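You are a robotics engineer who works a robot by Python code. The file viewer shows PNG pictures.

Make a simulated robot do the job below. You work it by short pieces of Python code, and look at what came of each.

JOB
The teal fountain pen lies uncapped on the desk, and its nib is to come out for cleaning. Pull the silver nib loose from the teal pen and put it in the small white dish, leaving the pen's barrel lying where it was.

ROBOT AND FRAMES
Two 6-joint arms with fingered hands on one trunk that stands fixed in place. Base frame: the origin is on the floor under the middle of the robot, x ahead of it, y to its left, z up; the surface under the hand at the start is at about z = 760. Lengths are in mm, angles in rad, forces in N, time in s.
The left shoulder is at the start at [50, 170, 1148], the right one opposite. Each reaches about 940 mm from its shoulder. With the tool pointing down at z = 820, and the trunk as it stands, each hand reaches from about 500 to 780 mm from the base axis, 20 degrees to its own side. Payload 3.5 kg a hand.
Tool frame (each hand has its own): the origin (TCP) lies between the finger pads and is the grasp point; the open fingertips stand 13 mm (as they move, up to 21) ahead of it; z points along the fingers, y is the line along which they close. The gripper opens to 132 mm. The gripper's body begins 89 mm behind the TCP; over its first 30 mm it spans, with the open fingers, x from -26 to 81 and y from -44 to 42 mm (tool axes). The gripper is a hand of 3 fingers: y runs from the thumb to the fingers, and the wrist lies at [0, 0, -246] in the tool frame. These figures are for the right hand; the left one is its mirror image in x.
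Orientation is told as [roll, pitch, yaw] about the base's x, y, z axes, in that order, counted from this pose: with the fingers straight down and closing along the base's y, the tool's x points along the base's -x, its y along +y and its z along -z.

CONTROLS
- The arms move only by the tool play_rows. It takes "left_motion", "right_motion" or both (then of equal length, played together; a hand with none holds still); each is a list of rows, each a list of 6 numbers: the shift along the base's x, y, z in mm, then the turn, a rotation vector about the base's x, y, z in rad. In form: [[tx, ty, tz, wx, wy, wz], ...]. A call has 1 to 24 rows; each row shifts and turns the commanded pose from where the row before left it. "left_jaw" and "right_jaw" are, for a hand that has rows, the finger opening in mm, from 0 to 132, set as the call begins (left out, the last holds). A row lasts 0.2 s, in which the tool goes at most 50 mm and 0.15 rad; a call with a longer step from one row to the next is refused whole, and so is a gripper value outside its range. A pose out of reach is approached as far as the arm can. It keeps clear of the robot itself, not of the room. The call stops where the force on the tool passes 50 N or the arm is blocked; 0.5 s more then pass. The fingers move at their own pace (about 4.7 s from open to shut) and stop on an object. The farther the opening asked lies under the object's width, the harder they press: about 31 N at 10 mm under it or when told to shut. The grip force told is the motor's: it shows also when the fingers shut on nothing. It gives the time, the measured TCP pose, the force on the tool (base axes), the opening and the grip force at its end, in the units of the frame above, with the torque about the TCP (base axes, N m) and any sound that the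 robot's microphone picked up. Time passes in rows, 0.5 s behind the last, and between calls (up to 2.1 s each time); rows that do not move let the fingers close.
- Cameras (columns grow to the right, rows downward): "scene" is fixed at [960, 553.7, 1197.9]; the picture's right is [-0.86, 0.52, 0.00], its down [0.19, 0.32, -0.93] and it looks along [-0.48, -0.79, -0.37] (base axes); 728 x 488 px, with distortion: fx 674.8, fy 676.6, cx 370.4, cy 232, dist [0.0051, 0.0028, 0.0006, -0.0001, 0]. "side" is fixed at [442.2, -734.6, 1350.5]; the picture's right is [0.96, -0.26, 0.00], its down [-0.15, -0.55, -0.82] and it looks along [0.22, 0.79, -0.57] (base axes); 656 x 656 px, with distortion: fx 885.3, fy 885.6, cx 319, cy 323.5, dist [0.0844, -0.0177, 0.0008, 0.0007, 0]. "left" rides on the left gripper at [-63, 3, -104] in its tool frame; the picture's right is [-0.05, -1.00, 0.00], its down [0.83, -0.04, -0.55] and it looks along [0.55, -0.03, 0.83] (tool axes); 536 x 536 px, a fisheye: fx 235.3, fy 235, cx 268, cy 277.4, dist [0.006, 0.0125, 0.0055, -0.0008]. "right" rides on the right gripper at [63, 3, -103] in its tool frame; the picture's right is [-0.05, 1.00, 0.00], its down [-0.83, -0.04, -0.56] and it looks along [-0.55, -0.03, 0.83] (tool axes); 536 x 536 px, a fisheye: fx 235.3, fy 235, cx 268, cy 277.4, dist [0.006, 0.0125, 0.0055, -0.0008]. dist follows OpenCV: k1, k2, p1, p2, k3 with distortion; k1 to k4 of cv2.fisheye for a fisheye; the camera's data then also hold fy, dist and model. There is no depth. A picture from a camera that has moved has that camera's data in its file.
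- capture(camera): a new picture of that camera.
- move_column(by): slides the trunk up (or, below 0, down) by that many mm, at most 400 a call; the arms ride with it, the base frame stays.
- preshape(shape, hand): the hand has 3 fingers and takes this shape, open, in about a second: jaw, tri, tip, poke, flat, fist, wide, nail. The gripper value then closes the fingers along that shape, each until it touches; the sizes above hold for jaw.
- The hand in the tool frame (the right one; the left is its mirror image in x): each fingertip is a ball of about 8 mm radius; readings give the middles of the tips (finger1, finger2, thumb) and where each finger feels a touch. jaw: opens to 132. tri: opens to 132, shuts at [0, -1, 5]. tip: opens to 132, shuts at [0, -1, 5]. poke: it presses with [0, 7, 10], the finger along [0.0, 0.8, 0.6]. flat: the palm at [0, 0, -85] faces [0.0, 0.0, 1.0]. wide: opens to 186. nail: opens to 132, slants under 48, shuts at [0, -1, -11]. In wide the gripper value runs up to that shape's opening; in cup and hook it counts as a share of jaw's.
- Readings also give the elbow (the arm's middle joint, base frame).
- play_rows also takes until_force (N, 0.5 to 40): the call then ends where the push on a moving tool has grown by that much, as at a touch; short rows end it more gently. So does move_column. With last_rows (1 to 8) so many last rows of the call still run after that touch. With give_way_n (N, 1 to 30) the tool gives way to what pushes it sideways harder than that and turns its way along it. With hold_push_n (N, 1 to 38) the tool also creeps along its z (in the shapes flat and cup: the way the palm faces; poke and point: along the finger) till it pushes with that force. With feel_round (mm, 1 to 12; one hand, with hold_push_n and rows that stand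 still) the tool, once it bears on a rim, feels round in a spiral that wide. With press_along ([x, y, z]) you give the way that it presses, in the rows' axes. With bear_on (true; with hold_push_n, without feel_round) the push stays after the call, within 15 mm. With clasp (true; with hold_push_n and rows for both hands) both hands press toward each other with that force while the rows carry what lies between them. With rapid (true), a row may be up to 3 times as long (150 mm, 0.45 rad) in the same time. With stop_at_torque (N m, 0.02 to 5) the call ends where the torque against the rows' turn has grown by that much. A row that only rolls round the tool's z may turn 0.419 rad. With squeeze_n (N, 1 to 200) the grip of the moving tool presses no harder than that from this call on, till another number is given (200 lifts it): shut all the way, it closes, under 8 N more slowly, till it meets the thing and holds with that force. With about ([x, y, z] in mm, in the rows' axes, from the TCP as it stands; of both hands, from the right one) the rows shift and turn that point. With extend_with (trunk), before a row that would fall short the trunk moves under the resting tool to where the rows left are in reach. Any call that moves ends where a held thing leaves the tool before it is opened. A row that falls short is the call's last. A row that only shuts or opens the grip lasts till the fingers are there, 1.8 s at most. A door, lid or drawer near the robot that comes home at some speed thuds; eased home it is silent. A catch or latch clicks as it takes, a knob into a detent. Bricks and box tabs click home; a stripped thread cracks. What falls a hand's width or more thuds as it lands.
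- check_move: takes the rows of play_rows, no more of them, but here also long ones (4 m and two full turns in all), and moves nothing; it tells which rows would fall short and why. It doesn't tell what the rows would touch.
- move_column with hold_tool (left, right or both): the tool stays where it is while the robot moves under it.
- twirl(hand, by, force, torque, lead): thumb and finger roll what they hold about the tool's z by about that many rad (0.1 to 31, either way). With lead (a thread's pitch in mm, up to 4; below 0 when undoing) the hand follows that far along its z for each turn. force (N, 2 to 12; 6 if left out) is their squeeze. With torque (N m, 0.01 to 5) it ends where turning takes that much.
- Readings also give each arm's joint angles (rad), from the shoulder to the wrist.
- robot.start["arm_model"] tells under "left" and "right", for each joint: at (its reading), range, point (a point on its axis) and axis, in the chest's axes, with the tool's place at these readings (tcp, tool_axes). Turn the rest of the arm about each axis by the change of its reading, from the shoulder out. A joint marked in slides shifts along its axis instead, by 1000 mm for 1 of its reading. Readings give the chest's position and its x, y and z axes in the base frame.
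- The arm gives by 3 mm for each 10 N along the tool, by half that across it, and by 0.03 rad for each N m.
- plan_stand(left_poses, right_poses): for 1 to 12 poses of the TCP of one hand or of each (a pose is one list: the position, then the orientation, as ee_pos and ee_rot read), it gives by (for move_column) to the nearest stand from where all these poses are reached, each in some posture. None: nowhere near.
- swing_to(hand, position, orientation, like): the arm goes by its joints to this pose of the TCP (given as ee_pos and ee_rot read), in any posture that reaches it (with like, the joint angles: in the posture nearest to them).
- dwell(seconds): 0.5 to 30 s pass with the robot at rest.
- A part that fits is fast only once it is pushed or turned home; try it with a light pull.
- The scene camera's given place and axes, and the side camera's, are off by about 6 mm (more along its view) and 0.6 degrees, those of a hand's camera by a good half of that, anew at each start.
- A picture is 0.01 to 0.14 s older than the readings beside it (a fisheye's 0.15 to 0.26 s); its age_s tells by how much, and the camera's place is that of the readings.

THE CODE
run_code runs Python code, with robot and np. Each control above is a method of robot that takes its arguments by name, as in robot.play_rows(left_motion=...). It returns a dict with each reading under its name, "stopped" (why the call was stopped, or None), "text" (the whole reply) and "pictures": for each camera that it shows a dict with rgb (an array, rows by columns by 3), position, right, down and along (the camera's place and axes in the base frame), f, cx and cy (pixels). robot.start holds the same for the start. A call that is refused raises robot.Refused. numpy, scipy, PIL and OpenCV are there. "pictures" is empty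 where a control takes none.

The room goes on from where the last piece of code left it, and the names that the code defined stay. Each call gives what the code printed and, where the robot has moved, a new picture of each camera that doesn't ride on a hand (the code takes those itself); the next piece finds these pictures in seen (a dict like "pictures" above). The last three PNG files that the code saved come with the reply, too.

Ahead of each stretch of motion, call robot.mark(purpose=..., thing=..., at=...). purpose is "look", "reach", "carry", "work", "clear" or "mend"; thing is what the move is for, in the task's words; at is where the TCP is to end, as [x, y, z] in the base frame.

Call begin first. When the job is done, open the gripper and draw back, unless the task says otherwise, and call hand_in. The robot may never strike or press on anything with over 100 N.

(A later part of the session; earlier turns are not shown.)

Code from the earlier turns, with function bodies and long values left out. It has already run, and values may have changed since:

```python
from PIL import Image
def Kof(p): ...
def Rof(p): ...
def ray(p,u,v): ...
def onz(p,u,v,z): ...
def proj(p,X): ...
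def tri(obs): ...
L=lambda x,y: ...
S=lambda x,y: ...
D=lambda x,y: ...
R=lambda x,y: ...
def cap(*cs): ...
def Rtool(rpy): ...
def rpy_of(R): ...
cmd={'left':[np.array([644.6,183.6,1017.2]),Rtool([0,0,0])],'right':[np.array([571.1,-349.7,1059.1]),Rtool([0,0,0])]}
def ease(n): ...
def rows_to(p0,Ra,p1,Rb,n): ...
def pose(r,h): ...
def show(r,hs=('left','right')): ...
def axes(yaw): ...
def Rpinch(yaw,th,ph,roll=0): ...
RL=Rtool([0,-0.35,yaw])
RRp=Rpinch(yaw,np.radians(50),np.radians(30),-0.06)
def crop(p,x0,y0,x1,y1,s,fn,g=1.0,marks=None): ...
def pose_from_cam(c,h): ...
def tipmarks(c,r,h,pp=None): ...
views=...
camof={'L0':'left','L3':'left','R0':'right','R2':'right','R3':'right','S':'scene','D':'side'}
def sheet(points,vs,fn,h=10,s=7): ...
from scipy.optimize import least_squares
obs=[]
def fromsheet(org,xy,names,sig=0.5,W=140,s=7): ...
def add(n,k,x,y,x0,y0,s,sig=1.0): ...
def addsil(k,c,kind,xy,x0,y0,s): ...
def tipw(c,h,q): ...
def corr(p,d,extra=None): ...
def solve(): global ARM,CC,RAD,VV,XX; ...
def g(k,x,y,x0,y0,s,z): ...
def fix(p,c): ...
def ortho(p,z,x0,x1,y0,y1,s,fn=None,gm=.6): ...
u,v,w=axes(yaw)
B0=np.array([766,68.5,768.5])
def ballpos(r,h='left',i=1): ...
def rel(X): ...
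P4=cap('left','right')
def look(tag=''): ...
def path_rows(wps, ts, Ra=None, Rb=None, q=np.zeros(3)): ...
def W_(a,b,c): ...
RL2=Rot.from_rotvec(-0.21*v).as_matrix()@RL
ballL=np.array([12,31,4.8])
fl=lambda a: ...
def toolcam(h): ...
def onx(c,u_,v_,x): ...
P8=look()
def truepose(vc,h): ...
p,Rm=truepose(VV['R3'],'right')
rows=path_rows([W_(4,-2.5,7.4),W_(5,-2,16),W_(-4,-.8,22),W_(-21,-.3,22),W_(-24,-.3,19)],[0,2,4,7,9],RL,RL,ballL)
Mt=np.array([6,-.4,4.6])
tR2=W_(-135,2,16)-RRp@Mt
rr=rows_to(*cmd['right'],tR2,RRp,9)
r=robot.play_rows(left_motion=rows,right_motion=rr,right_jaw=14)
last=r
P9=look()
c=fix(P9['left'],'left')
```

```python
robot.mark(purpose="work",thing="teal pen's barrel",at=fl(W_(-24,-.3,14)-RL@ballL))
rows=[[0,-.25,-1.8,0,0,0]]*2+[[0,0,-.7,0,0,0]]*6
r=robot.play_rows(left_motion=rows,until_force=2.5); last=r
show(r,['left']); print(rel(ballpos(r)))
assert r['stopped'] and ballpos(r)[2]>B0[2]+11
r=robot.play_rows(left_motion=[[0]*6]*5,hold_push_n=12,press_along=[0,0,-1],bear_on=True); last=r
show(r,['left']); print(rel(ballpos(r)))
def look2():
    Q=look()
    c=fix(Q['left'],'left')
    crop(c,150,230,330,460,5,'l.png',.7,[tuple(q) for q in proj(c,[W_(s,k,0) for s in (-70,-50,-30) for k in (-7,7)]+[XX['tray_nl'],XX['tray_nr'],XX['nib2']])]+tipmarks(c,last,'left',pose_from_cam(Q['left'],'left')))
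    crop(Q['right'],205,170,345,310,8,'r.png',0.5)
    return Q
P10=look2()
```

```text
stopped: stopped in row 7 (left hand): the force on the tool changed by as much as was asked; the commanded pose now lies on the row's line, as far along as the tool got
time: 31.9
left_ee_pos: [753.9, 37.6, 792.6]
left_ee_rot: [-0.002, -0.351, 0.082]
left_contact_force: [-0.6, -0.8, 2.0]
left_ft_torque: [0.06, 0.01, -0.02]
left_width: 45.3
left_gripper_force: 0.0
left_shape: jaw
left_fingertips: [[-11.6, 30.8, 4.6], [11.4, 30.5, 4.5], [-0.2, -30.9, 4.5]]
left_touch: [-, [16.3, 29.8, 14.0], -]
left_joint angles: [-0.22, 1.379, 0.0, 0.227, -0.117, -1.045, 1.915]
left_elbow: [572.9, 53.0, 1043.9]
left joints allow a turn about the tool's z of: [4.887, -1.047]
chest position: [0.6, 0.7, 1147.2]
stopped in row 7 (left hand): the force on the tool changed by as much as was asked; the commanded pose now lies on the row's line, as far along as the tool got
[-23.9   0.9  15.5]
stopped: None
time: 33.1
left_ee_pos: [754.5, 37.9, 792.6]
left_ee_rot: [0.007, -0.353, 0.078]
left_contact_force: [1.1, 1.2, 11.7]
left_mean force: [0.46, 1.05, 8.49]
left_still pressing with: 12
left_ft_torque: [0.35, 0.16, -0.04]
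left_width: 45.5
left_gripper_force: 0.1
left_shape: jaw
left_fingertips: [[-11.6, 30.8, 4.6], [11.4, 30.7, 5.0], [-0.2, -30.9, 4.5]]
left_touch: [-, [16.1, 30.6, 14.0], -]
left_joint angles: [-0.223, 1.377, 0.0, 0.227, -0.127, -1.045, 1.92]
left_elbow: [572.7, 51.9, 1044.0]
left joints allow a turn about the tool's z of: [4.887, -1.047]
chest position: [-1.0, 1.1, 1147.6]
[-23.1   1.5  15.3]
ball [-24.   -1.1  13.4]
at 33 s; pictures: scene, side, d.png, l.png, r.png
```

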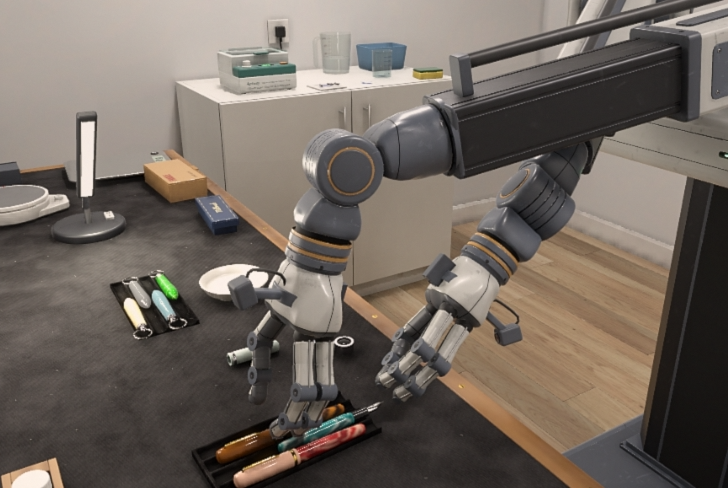

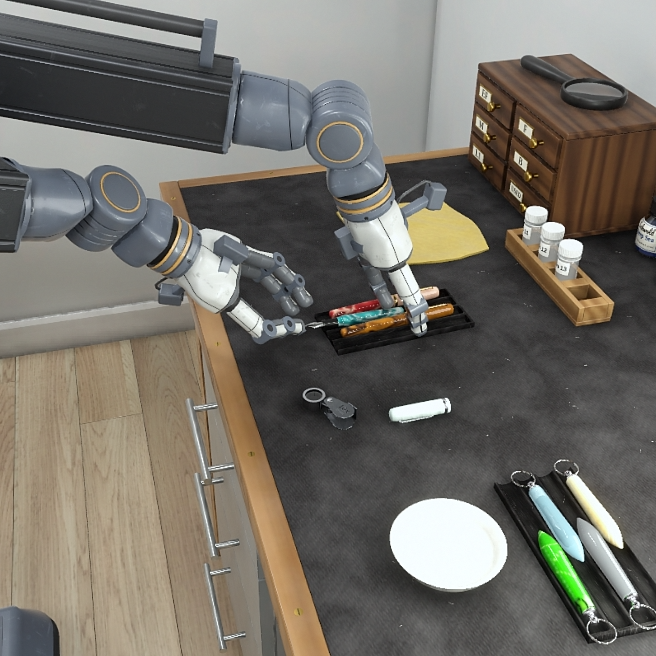

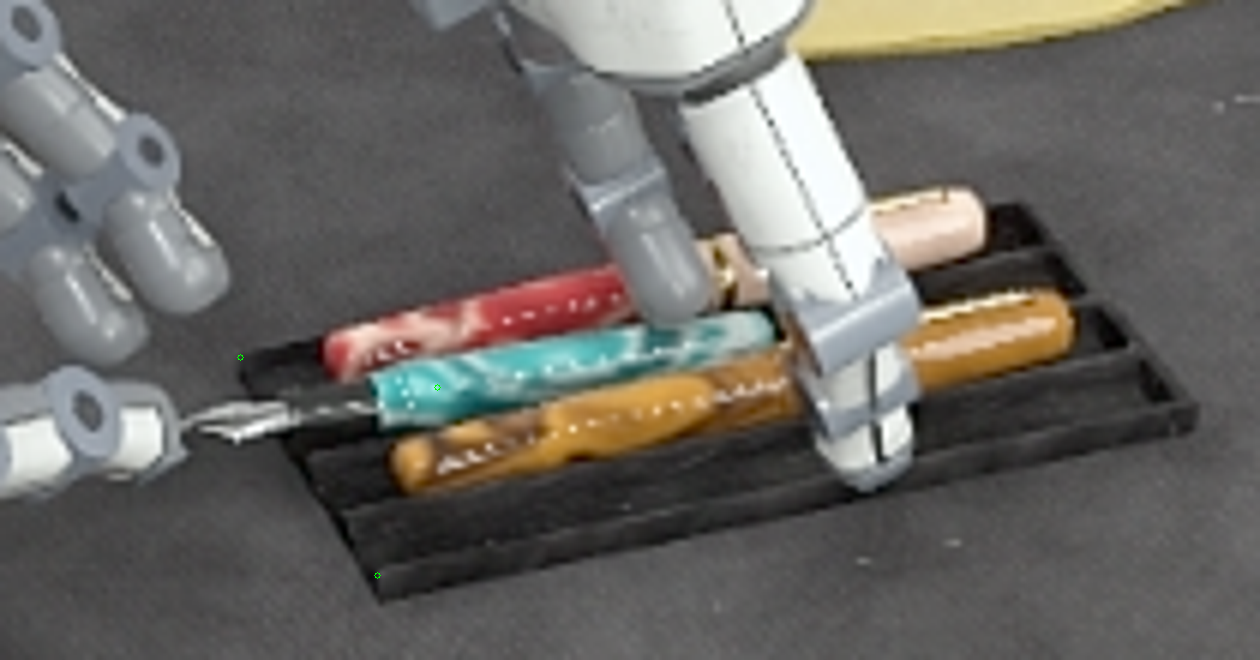

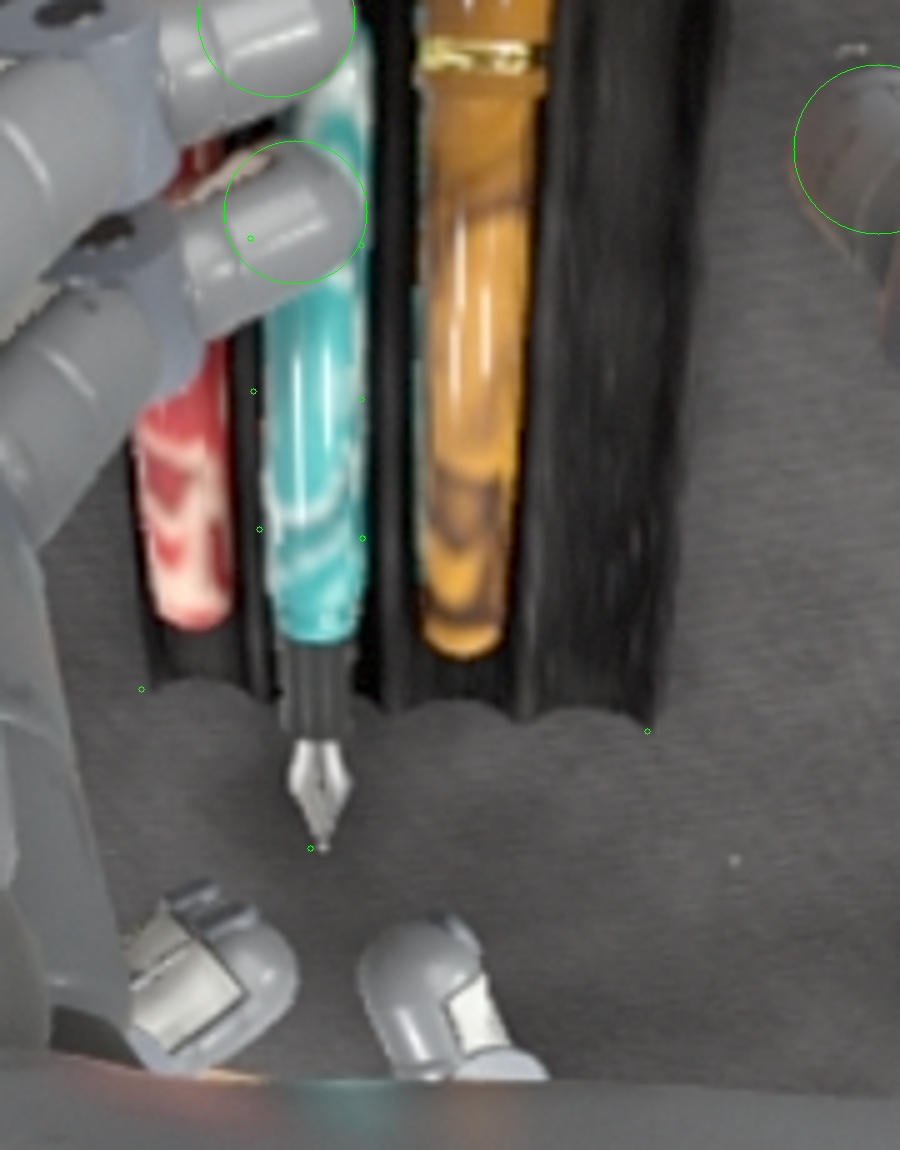

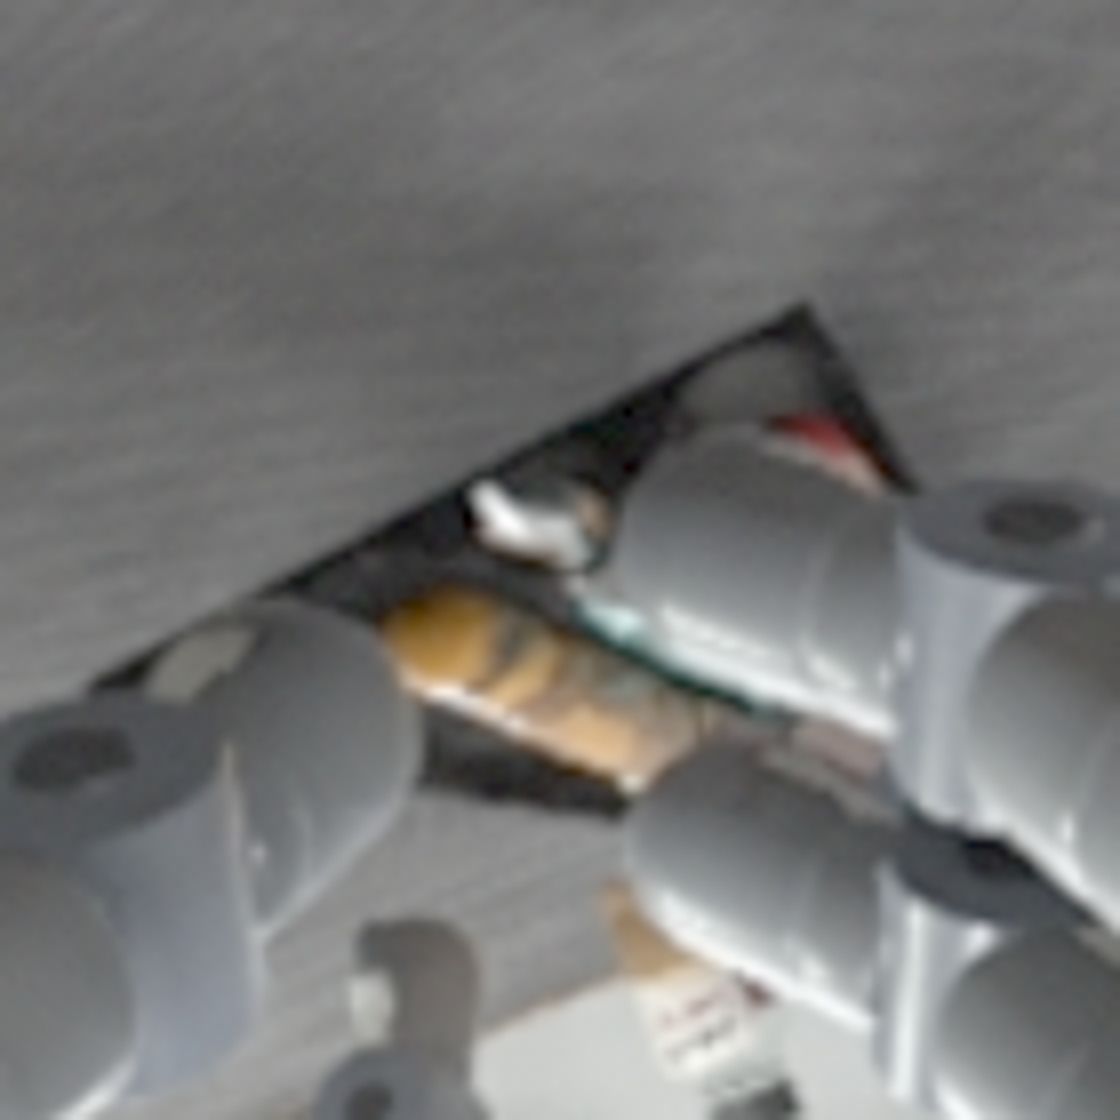

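```python
views['L10']=P10['left'];camof['L10']='left'
views['R10']=P10['right'];camof['R10']='right'
for n,x,y in [('redend',194,630),('brownend',461,658),('tray_nl',153,695),('tray_nr',655,733),('nib3',322,852),('rT',418,974),('rF2',242,972)]: add(n,'L10',x,y,150,230,5,1)
add('nib3','D',172,425,275,255,6,1); add('rF2','D',186,276,275,255,6,.7); add('rT','D',134,432,275,255,6,1)
add('rT','R10',285,738,205,170,8,1); add('rF2','R10',733,835,205,170,8,1); add('brownend','R10',440,638,205,170,8,1.5)
add('tb_l','R10',805,303,205,170,8,1); add('tb_l','R3',853,138,205,190,8,1);add('tb_l','D',243,378,275,255,6,1);add('tb_l','S',622,565,330,385,12,1)
crop(P10['scene'],330,355,450,445,9,'s.png',.7)
add('nib3','S',660,195,330,385,12,1.5)
solve()
for n in ('nib3','rT','rF2','tb_l','tray_nl'): print(n,rel(XX[n]))
p,Rm=truepose(VV['R10'],'right')
for q in ([12,14.8,5.8],[-12,15,5.3],[0,-15.4,4],Mt): print(q,rel(p+Rm@q),rel(cmd['right'][0]+RRp@q))
for a,b,z in [((280,730),(355,730),769),((286,785),(354,785),769.5),((295,741),(342,741),771)]:
    A,B=g('L10',*a,150,230,5,z),g('L10',*b,150,230,5,z); print(rel((A+B)/2),np.linalg.norm(A-B).round(1))
X,e=tri([(VV['L10'],150+354/5-.5,230+786/5-.5),(VV['R10'],205+474/8-.5,170+485/8-.5),(VV['D'],275+235/6-.5,255+440/6-.5)]);print('shoulder -y',rel(X),e)
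X,e=tri([(VV['L10'],150+286/5-.5,230+783/5-.5),(VV['R10'],205+595/8-.5,170+487/8-.5)]);print('shoulder +y',rel(X),e)
```

```text
left [ 2.7953e+00  3.4505e+00  5.5390e+00  4.2000e-03 -2.3000e-03  2.0000e-03]
right [-6.5920e-01  1.9790e-01 -5.6409e+00  1.3000e-03  4.9000e-03  3.2000e-03]
scene [ 2.9007e+00  4.7100e-01 -6.0710e+00 -1.0000e-03 -1.1000e-03  1.1000e-03]
side [-3.4810e+00  1.4629e+00 -5.0605e+00  6.0000e-04 -2.9000e-03  4.8000e-03]
rad [7.65375106 9.01329492] arm {'left': array([-0.05216036,  0.83267936, -0.40332355]), 'right': array([ 0.19197801, -0.90496847,  0.38654332])}
browncapend [819.8  52.9 770.8]
brownend [678.9  43.5 767.3]
c0 [757.4 331.4 762.8]
c1 [769.8 176.7 760.2]
c2 [922.6 179.6 764.6]
nib2 [640.3  62.  770.1]
nib3 [640.7  61.6 771.2]
nibtip [694.1  63.1 769.7]
rF2 [645.   67.6 800.9]
rT [629.3  44.1 784. ]
redcapend [817.3  91.1 771. ]
redend [676.6  81.9 767.4]
s0 [ 543.  -302.6  760.2]
s1 [ 542.8 -116.5  759.5]
s2 [542.6  68.9 759.1]
s3 [542.9 255.4 758.6]
s4 [542.4 440.9 758.5]
s5 [ 543.4 -487.2  761.1]
tb_l [661.8  89.9 759.4]
tealend [818.5  71.9 767.9]
tray_nl [661.7  89.8 764.5]
tray_nr [667.8  14.  765.1]
[]
sil [ 0.1 -0.1  0.1 -0.2 -0.  -0.3 -0.2 -0.4  0.  -0.4  0.   0.1 -0.1 -0.
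  0.1 -0.3  0.1 -0.5 -0.1 -0.1  0.3  0.7  0.1  0.2 -0.   0.3  0.7  0.1
  0.4 -0.3  0.2 -0.4 -0.1 -0.3  0.2]
nib3 [-125.5    2.     2.7]
rT [-138.   -14.6   15.5]
rF2 [-120.7    7.7   32.4]
tb_l [-102.4   28.8   -9.1]
tray_nl [-102.5   28.7   -4. ]
[12, 14.8, 5.8] [-135.4   18.7   16.7] [-132.7   18.2   16.1]
[-12, 15, 5.3] [-122.2    8.1   33.7] [-119.6    7.5   33.1]
[0, -15.4, 4] [-139.5  -13.6   16.3] [-136.8  -14.1   15.6]
[ 6.  -0.4  4.6] [-137.7    2.5   16.7] [-135.    2.   16.]
[-102.4    1.7    0.5] 11.3
[-112.7    1.8    1. ] 10.5
[-102.9    1.2    2.5] 7.0
shoulder -y [-114.5   -1.9   -2.1] [array([-1.3, -0.6]), array([0.4, 2. ]), array([-0.4,  1.2])]
shoulder +y [-113.1    7.2    0.9] [array([-0.2, -0.1]), array([-0.3,  0.1])]
at 33 s; pictures: s.png
```

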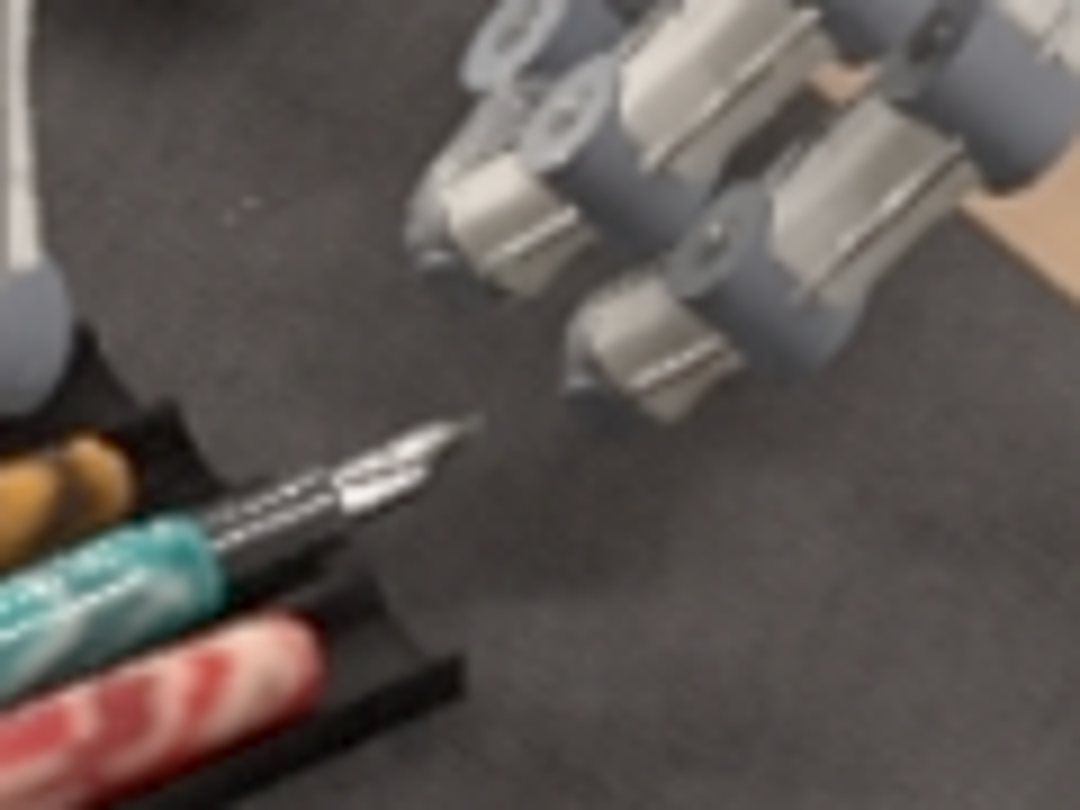

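```python
rows=path_rows([W_(-137,2.1,16.3),W_(-124,1.8,12),W_(-113.5,1.5,7),W_(-112,1.5,5)],[0,3,6,8],RRp,RRp,Mt)+[[0,0,-.6,0,0,0]]*6
robot.mark(purpose="reach",thing="silver nib",at=fl(W_(-112,1.5,2)-RRp@Mt))
r=robot.play_rows(right_motion=rows,until_force=2); last=r
show(r)
def rtips(r):
    p,Rm=pose(r,'right'); print('tips',[rel(p+Rm@q+ARM['right']) for q in r['right_fingertips']],'M',rel(p+Rm@Mt+ARM['right']))
rtips(r)
P11=look2()
```

```text
stopped: stopped in row 14 (right hand): the force on the tool changed by as much as was asked; the commanded pose now lies on the row's line, as far along as the tool got
time: 37.2
left_ee_pos: [754.2, 38.0, 792.8]
left_ee_rot: [0.006, -0.354, 0.077]
left_contact_force: [0.6, 1.6, 12.1]
left_still pressing with: 12
left_ft_torque: [0.34, 0.11, -0.07]
left_width: 45.3
left_gripper_force: 0.1
left_shape: jaw
left_fingertips: [[-11.6, 30.8, 4.6], [12.0, 30.6, 5.0], [-0.2, -30.9, 4.5]]
left_touch: [-, [15.7, 30.4, 13.9], -]
left_joint angles: [-0.223, 1.377, 0.0, 0.227, -0.127, -1.044, 1.918]
left_elbow: [571.5, 49.6, 1041.9]
right_ee_pos: [656.1, 60.6, 779.2]
right_ee_rot: [0.472, -0.764, -0.608]
right_contact_force: [0.2, 0.4, 0.0]
right_ft_torque: [0.02, 0.03, -0.04]
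right_width: 12.7
right_gripper_force: 0.0
right_shape: tip
right_fingertips: [[12.6, 14.7, 6.6], [-12.3, 15.5, 5.3], [-0.3, -15.4, 3.8]]
right_joint angles: [-0.494, 1.155, 0.0, 0.098, -0.833, -0.482, -0.042]
right_elbow: [386.4, 12.9, 979.2]
right joints allow a turn about the tool's z of: [2.967, -2.967]
chest position: [-1.0, 1.1, 1147.6]
stopped in row 14 (right hand): the force on the tool changed by as much as was asked; the commanded pose now lies on the row's line, as far along as the tool got
tips [array([-107.5,   17.6,    3. ]), array([-94.2,   7.1,  21.3]), array([-111.8,  -15. ,    3.8])] M [-110.     1.2    3.8]
ball [-24.1  -0.7  13.5]
at 37 s; pictures: scene, side, d.png, l.png, r.png
```

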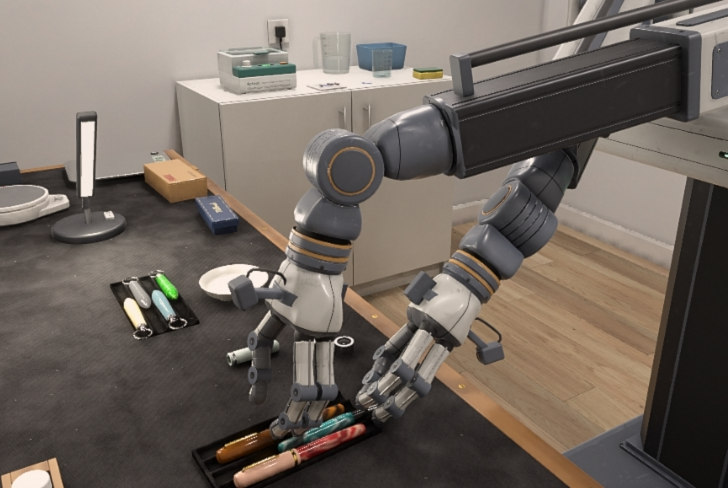

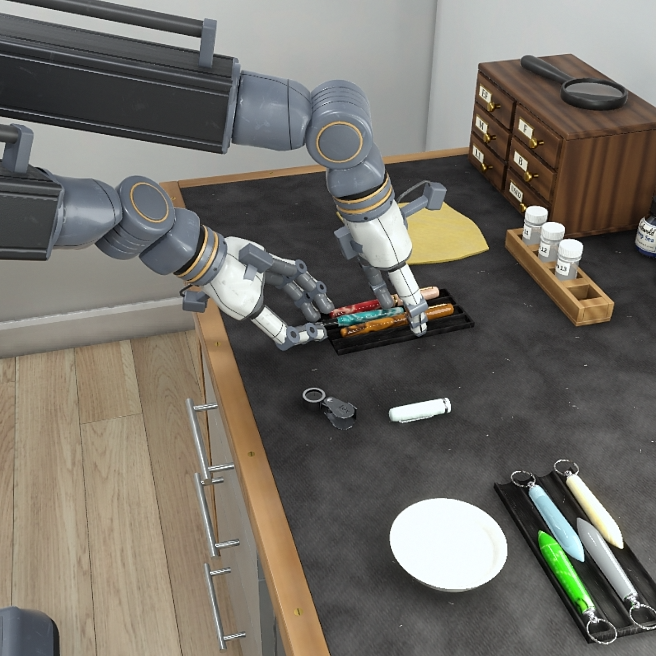

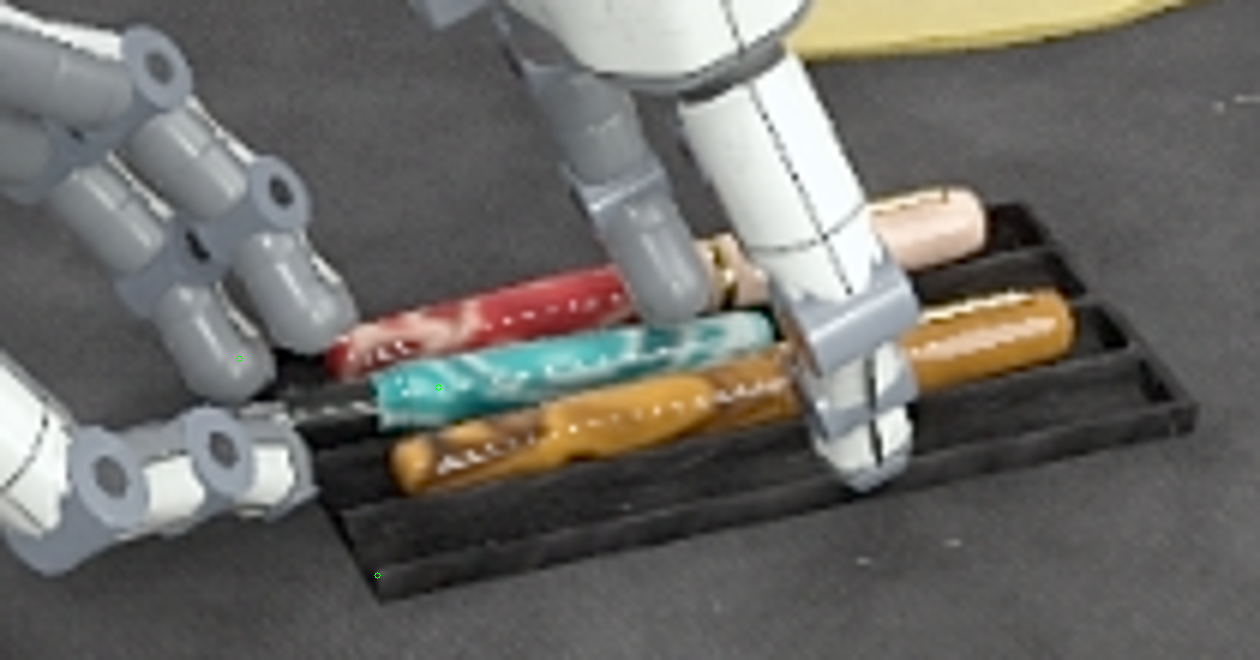

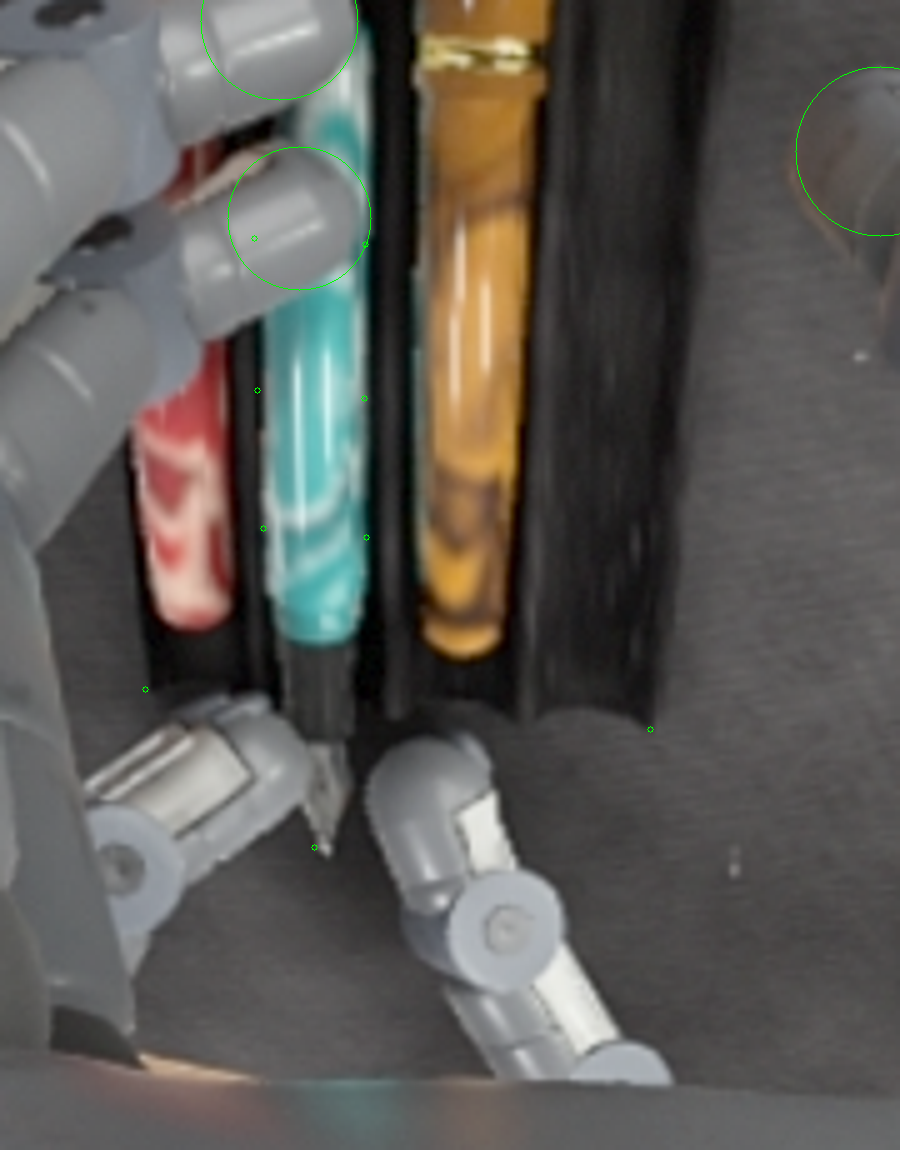

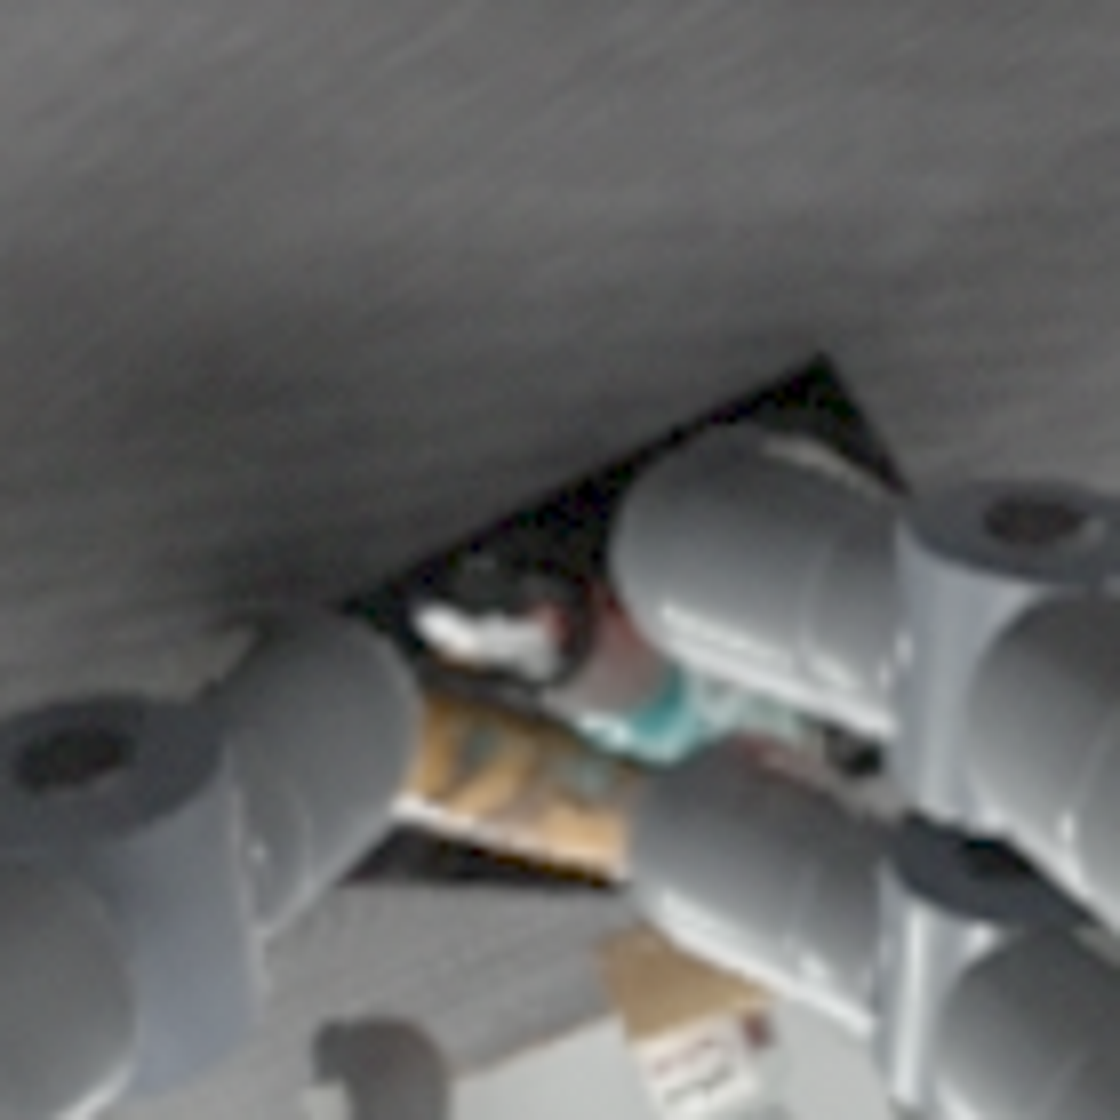

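```python
tc=toolcam('right')
def fitpos(c,pairs,prior=1.5):
    def f(d):
        q=dict(c); q['position']=c['position']+d
        return np.r_[np.concatenate([proj(q,X)[0]-uv for X,uv in pairs]),d/prior]
    d=least_squares(f,np.zeros(3)).x; q=dict(c); q['position']=c['position']+d; print('fit',d.round(1),f(d).round(1)); return q
rp=lambda x,y:np.array([205+x/8-.5,170+y/8-.5]); lp=lambda x,y:np.array([150+x/5-.5,230+y/5-.5]); dp=lambda x,y:np.array([275+x/6-.5,255+y/6-.5])
for nm,a,b in [('T',lp(426,795),dp(268,454)),('F2',lp(252,765),dp(308,312))]:
    X,e=tri([(VV['L10'],*a),(VV['D'],*b)]); print(nm,rel(X),e)
c=fitpos(fix(P11['right'],'right'),[(XX['tb_l'],rp(823,350))])
p,Rm=truepose(c,'right')
for q in ([12,14.8,5.8],[-12,15,5.3],[0,-15.4,4],Mt): print(q,rel(p+Rm@q))
ring=[W_(-102.4,1.4+5.65*np.cos(a),.4+5.65*np.sin(a)) for a in np.linspace(0,6.28,12)]
crop(c,225,205,315,285,12,'r.png',.45,[tuple(q) for q in proj(c,ring+[W_(-112.7,1.5,.4),W_(-125.6,1.5,1.8),p+Rm@Mt]+[W_(-102.4,k,-9.1) for k in (-10,0,10,20)])])
```

```text
T [-111.2  -14.1    3.3] [array([-0.5,  0.5]), array([0.3, 0.3])]
F2 [-95.8   7.1  18.6] [array([-0.7,  0.6]), array([0.3, 0.4])]
fit [0.2 0.2 0.6] [0.1 0.1 0.1 0.1 0.4]
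[12, 14.8, 5.8] [-108.6   18.     2.7]
[-12, 15, 5.3] [-95.3   7.4  19.7]
[0, -15.4, 4] [-112.6  -14.3    2.3]
[ 6.  -0.4  4.6] [-110.8    1.8    2.6]
at 37 s; pictures: r.png
```

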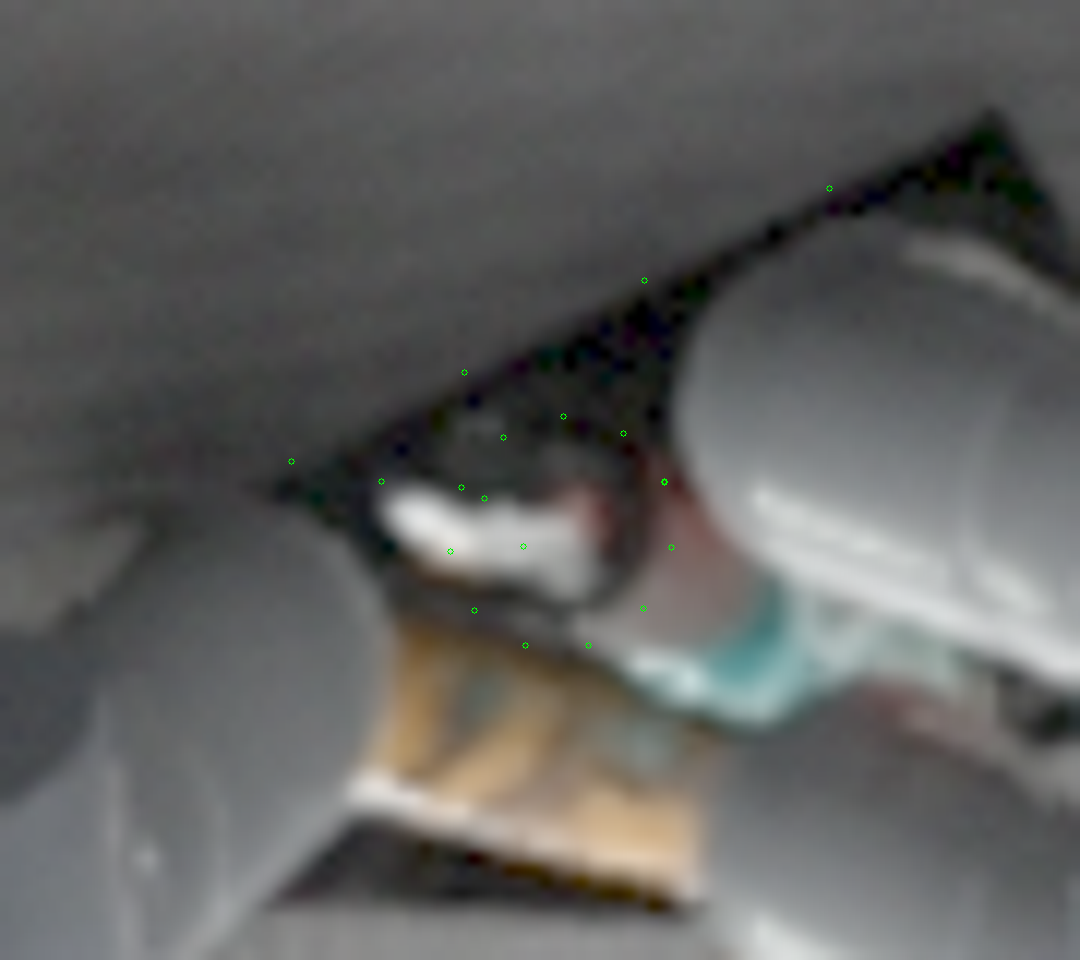

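```python
d=-1.5*u-0.3*v
rows=[fl(np.r_[d/2,0,0,0])]*2+[[0,0,-.4,0,0,0]]*4
r=robot.play_rows(right_motion=rows,right_jaw=9,until_force=2,squeeze_n=7); last=r
show(r,['right']); rtips(r)
P12=look2()
crop(P12['right'],225,205,315,285,12,'r.png',.45)
```

```text
stopped: None
time: 38.6
right_ee_pos: [655.0, 60.7, 776.2]
right_ee_rot: [0.472, -0.766, -0.608]
right_contact_force: [-0.3, 0.3, 2.1]
right_ft_torque: [-0.04, 0.03, 0.01]
right_width: 8.6
right_gripper_force: 0.0
right_shape: tip
right_fingertips: [[12.7, 12.7, 5.7], [-11.4, 11.7, 5.2], [-0.2, -14.6, 4.0]]
right_touch: [-, -, [4.8, -15.3, 15.5]]
right_joint angles: [-0.496, 1.152, 0.0, 0.098, -0.84, -0.48, -0.037]
right_elbow: [385.4, 10.8, 979.4]
right joints allow a turn about the tool's z of: [2.967, -2.967]
chest position: [-1.0, 1.1, 1147.6]
tips [array([-109.9,   16. ,   -0.2]), array([-97.1,   4.3,  16.5]), array([-112.6,  -14.1,    0.9])] M [-111.1    1.4    0.8]
ball [-24.   -0.5  13.4]
at 39 s; pictures: scene, side, d.png, l.png, r.png
```

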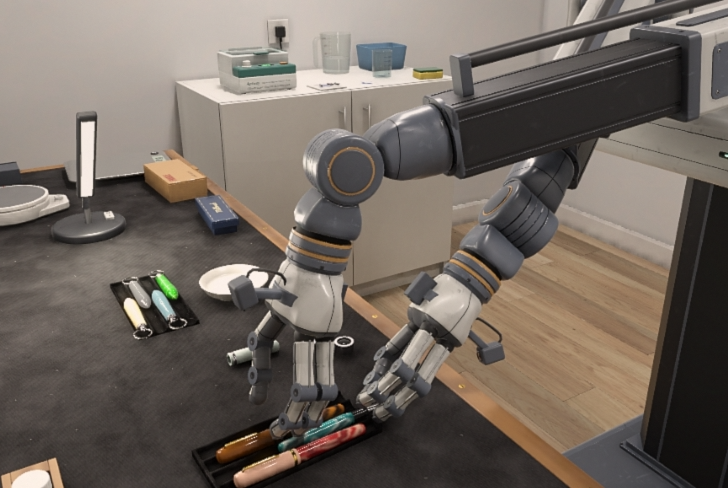

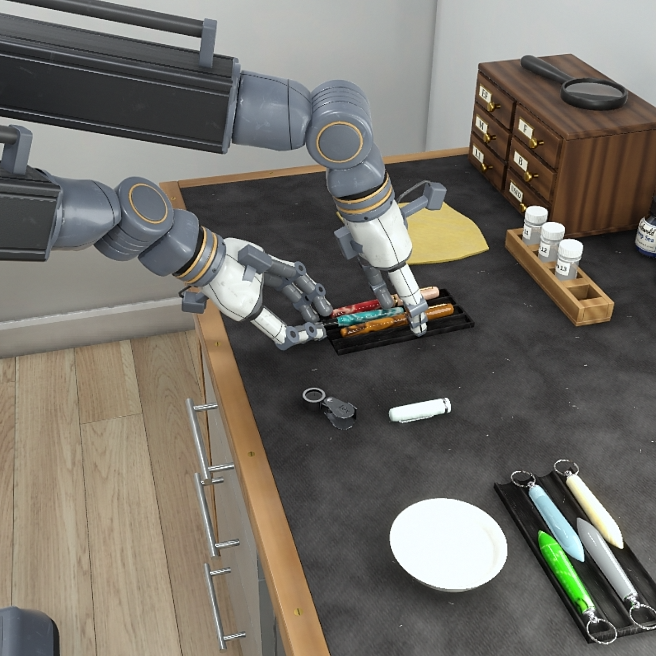

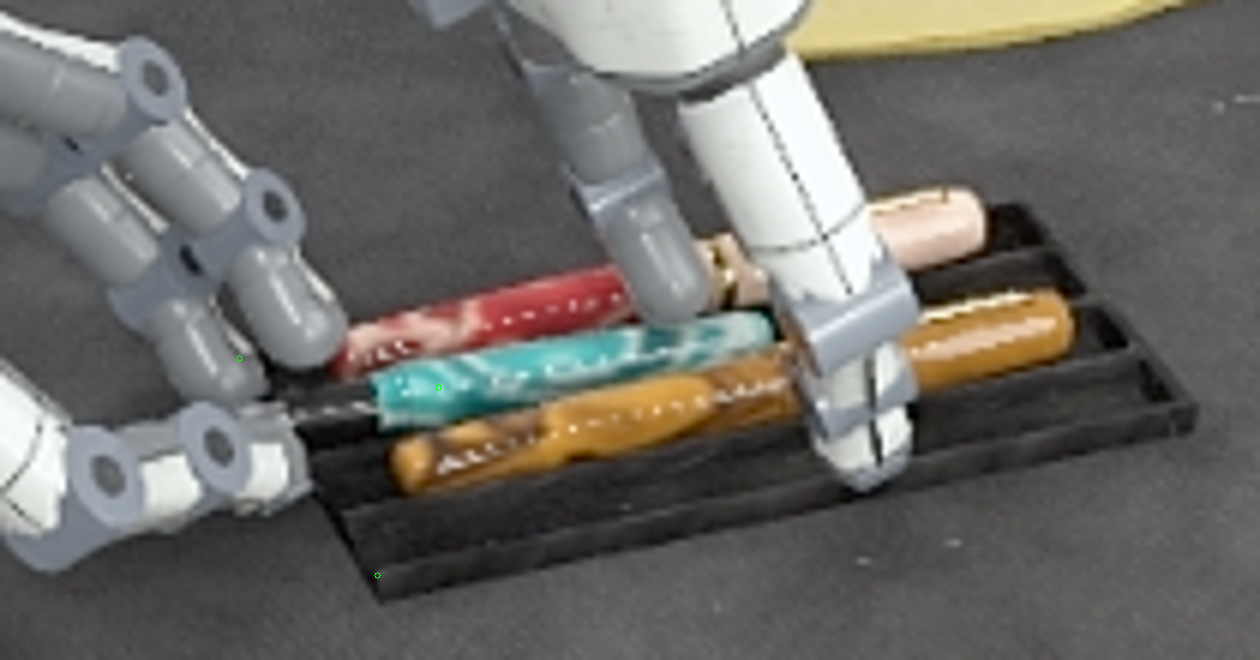

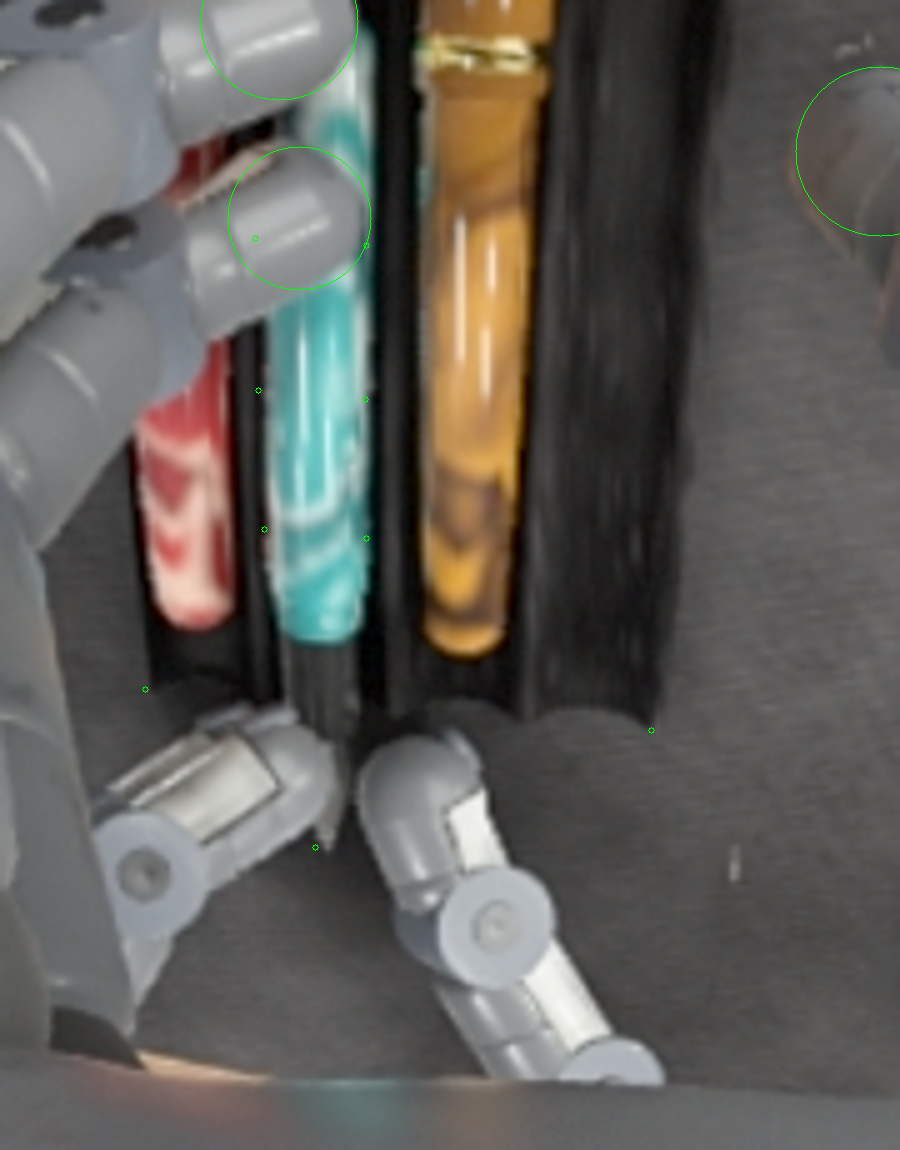

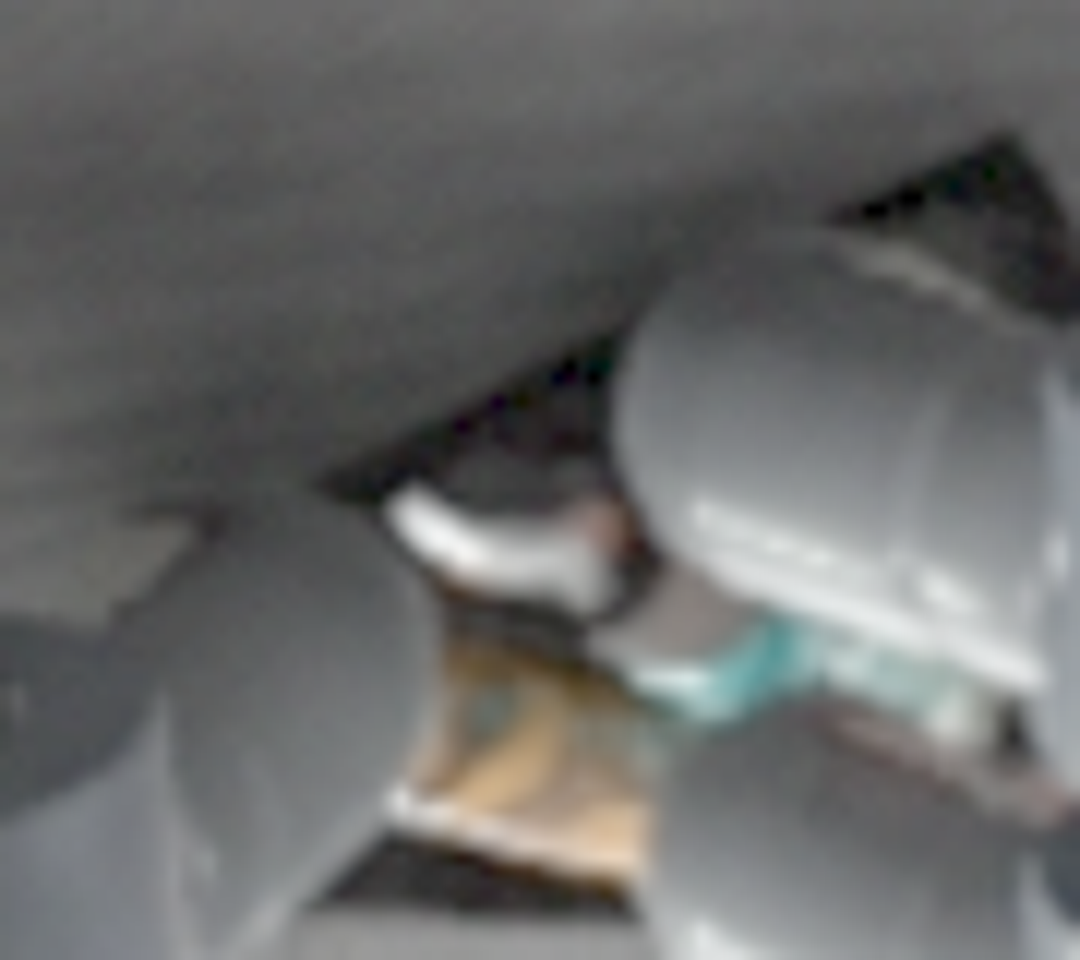

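```python
r=robot.play_rows(right_motion=[[0]*6]*5,right_jaw=0,squeeze_n=7); last=r
show(r); rtips(r)
def look3():
    Q=look2(); crop(Q['right'],225,205,325,305,10,'r.png',.45); return Q
P13=look3()
```

```text
stopped: None
time: 40.5
left_ee_pos: [754.4, 38.1, 792.9]
left_ee_rot: [0.009, -0.352, 0.079]
left_contact_force: [-0.3, 0.4, 12.8]
left_mean force: [-0.35, 0.73, 12.54]
left_still pressing with: 12
left_ft_torque: [0.38, 0.17, 0.05]
left_width: 45.2
left_gripper_force: 0.0
left_shape: jaw
left_fingertips: [[-11.6, 30.8, 4.6], [12.0, 30.9, 4.6], [-0.2, -30.9, 4.5]]
left_touch: [-, [15.5, 30.5, 13.7], -]
left_joint angles: [-0.223, 1.379, 0.0, 0.227, -0.129, -1.047, 1.922]
left_elbow: [574.8, 50.6, 1040.1]
right_ee_pos: [654.7, 60.5, 775.9]
right_ee_rot: [0.474, -0.766, -0.608]
right_contact_force: [1.1, -1.6, 2.8]
right_mean force: [0.27, -0.61, 2.08]
right_ft_torque: [0.0, -0.01, 0.0]
right_width: 0.0
right_gripper_force: 7.2
right_shape: tip
right_fingertips: [[12.0, 11.1, 5.4], [-12.1, 4.8, 3.9], [0.0, -5.6, 3.1]]
right_touch: [[10.3, 5.8, 8.0], -, [5.1, -1.9, 6.6]]
right_joint angles: [-0.496, 1.15, 0.0, 0.098, -0.841, -0.48, -0.033]
right_elbow: [385.4, 10.8, 979.4]
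right joints allow a turn about the tool's z of: [2.967, -2.967]
chest position: [-1.3, 1.0, 1147.6]
tips [array([-110.6,   14.1,   -0.3]), array([-100.2,   -2.3,   15.3]), array([-110.8,   -6.1,    4. ])] M [-111.4    1.2    0.5]
ball [-23.9  -0.7  13.7]
at 41 s; pictures: scene, side, d.png, l.png, r.png
```

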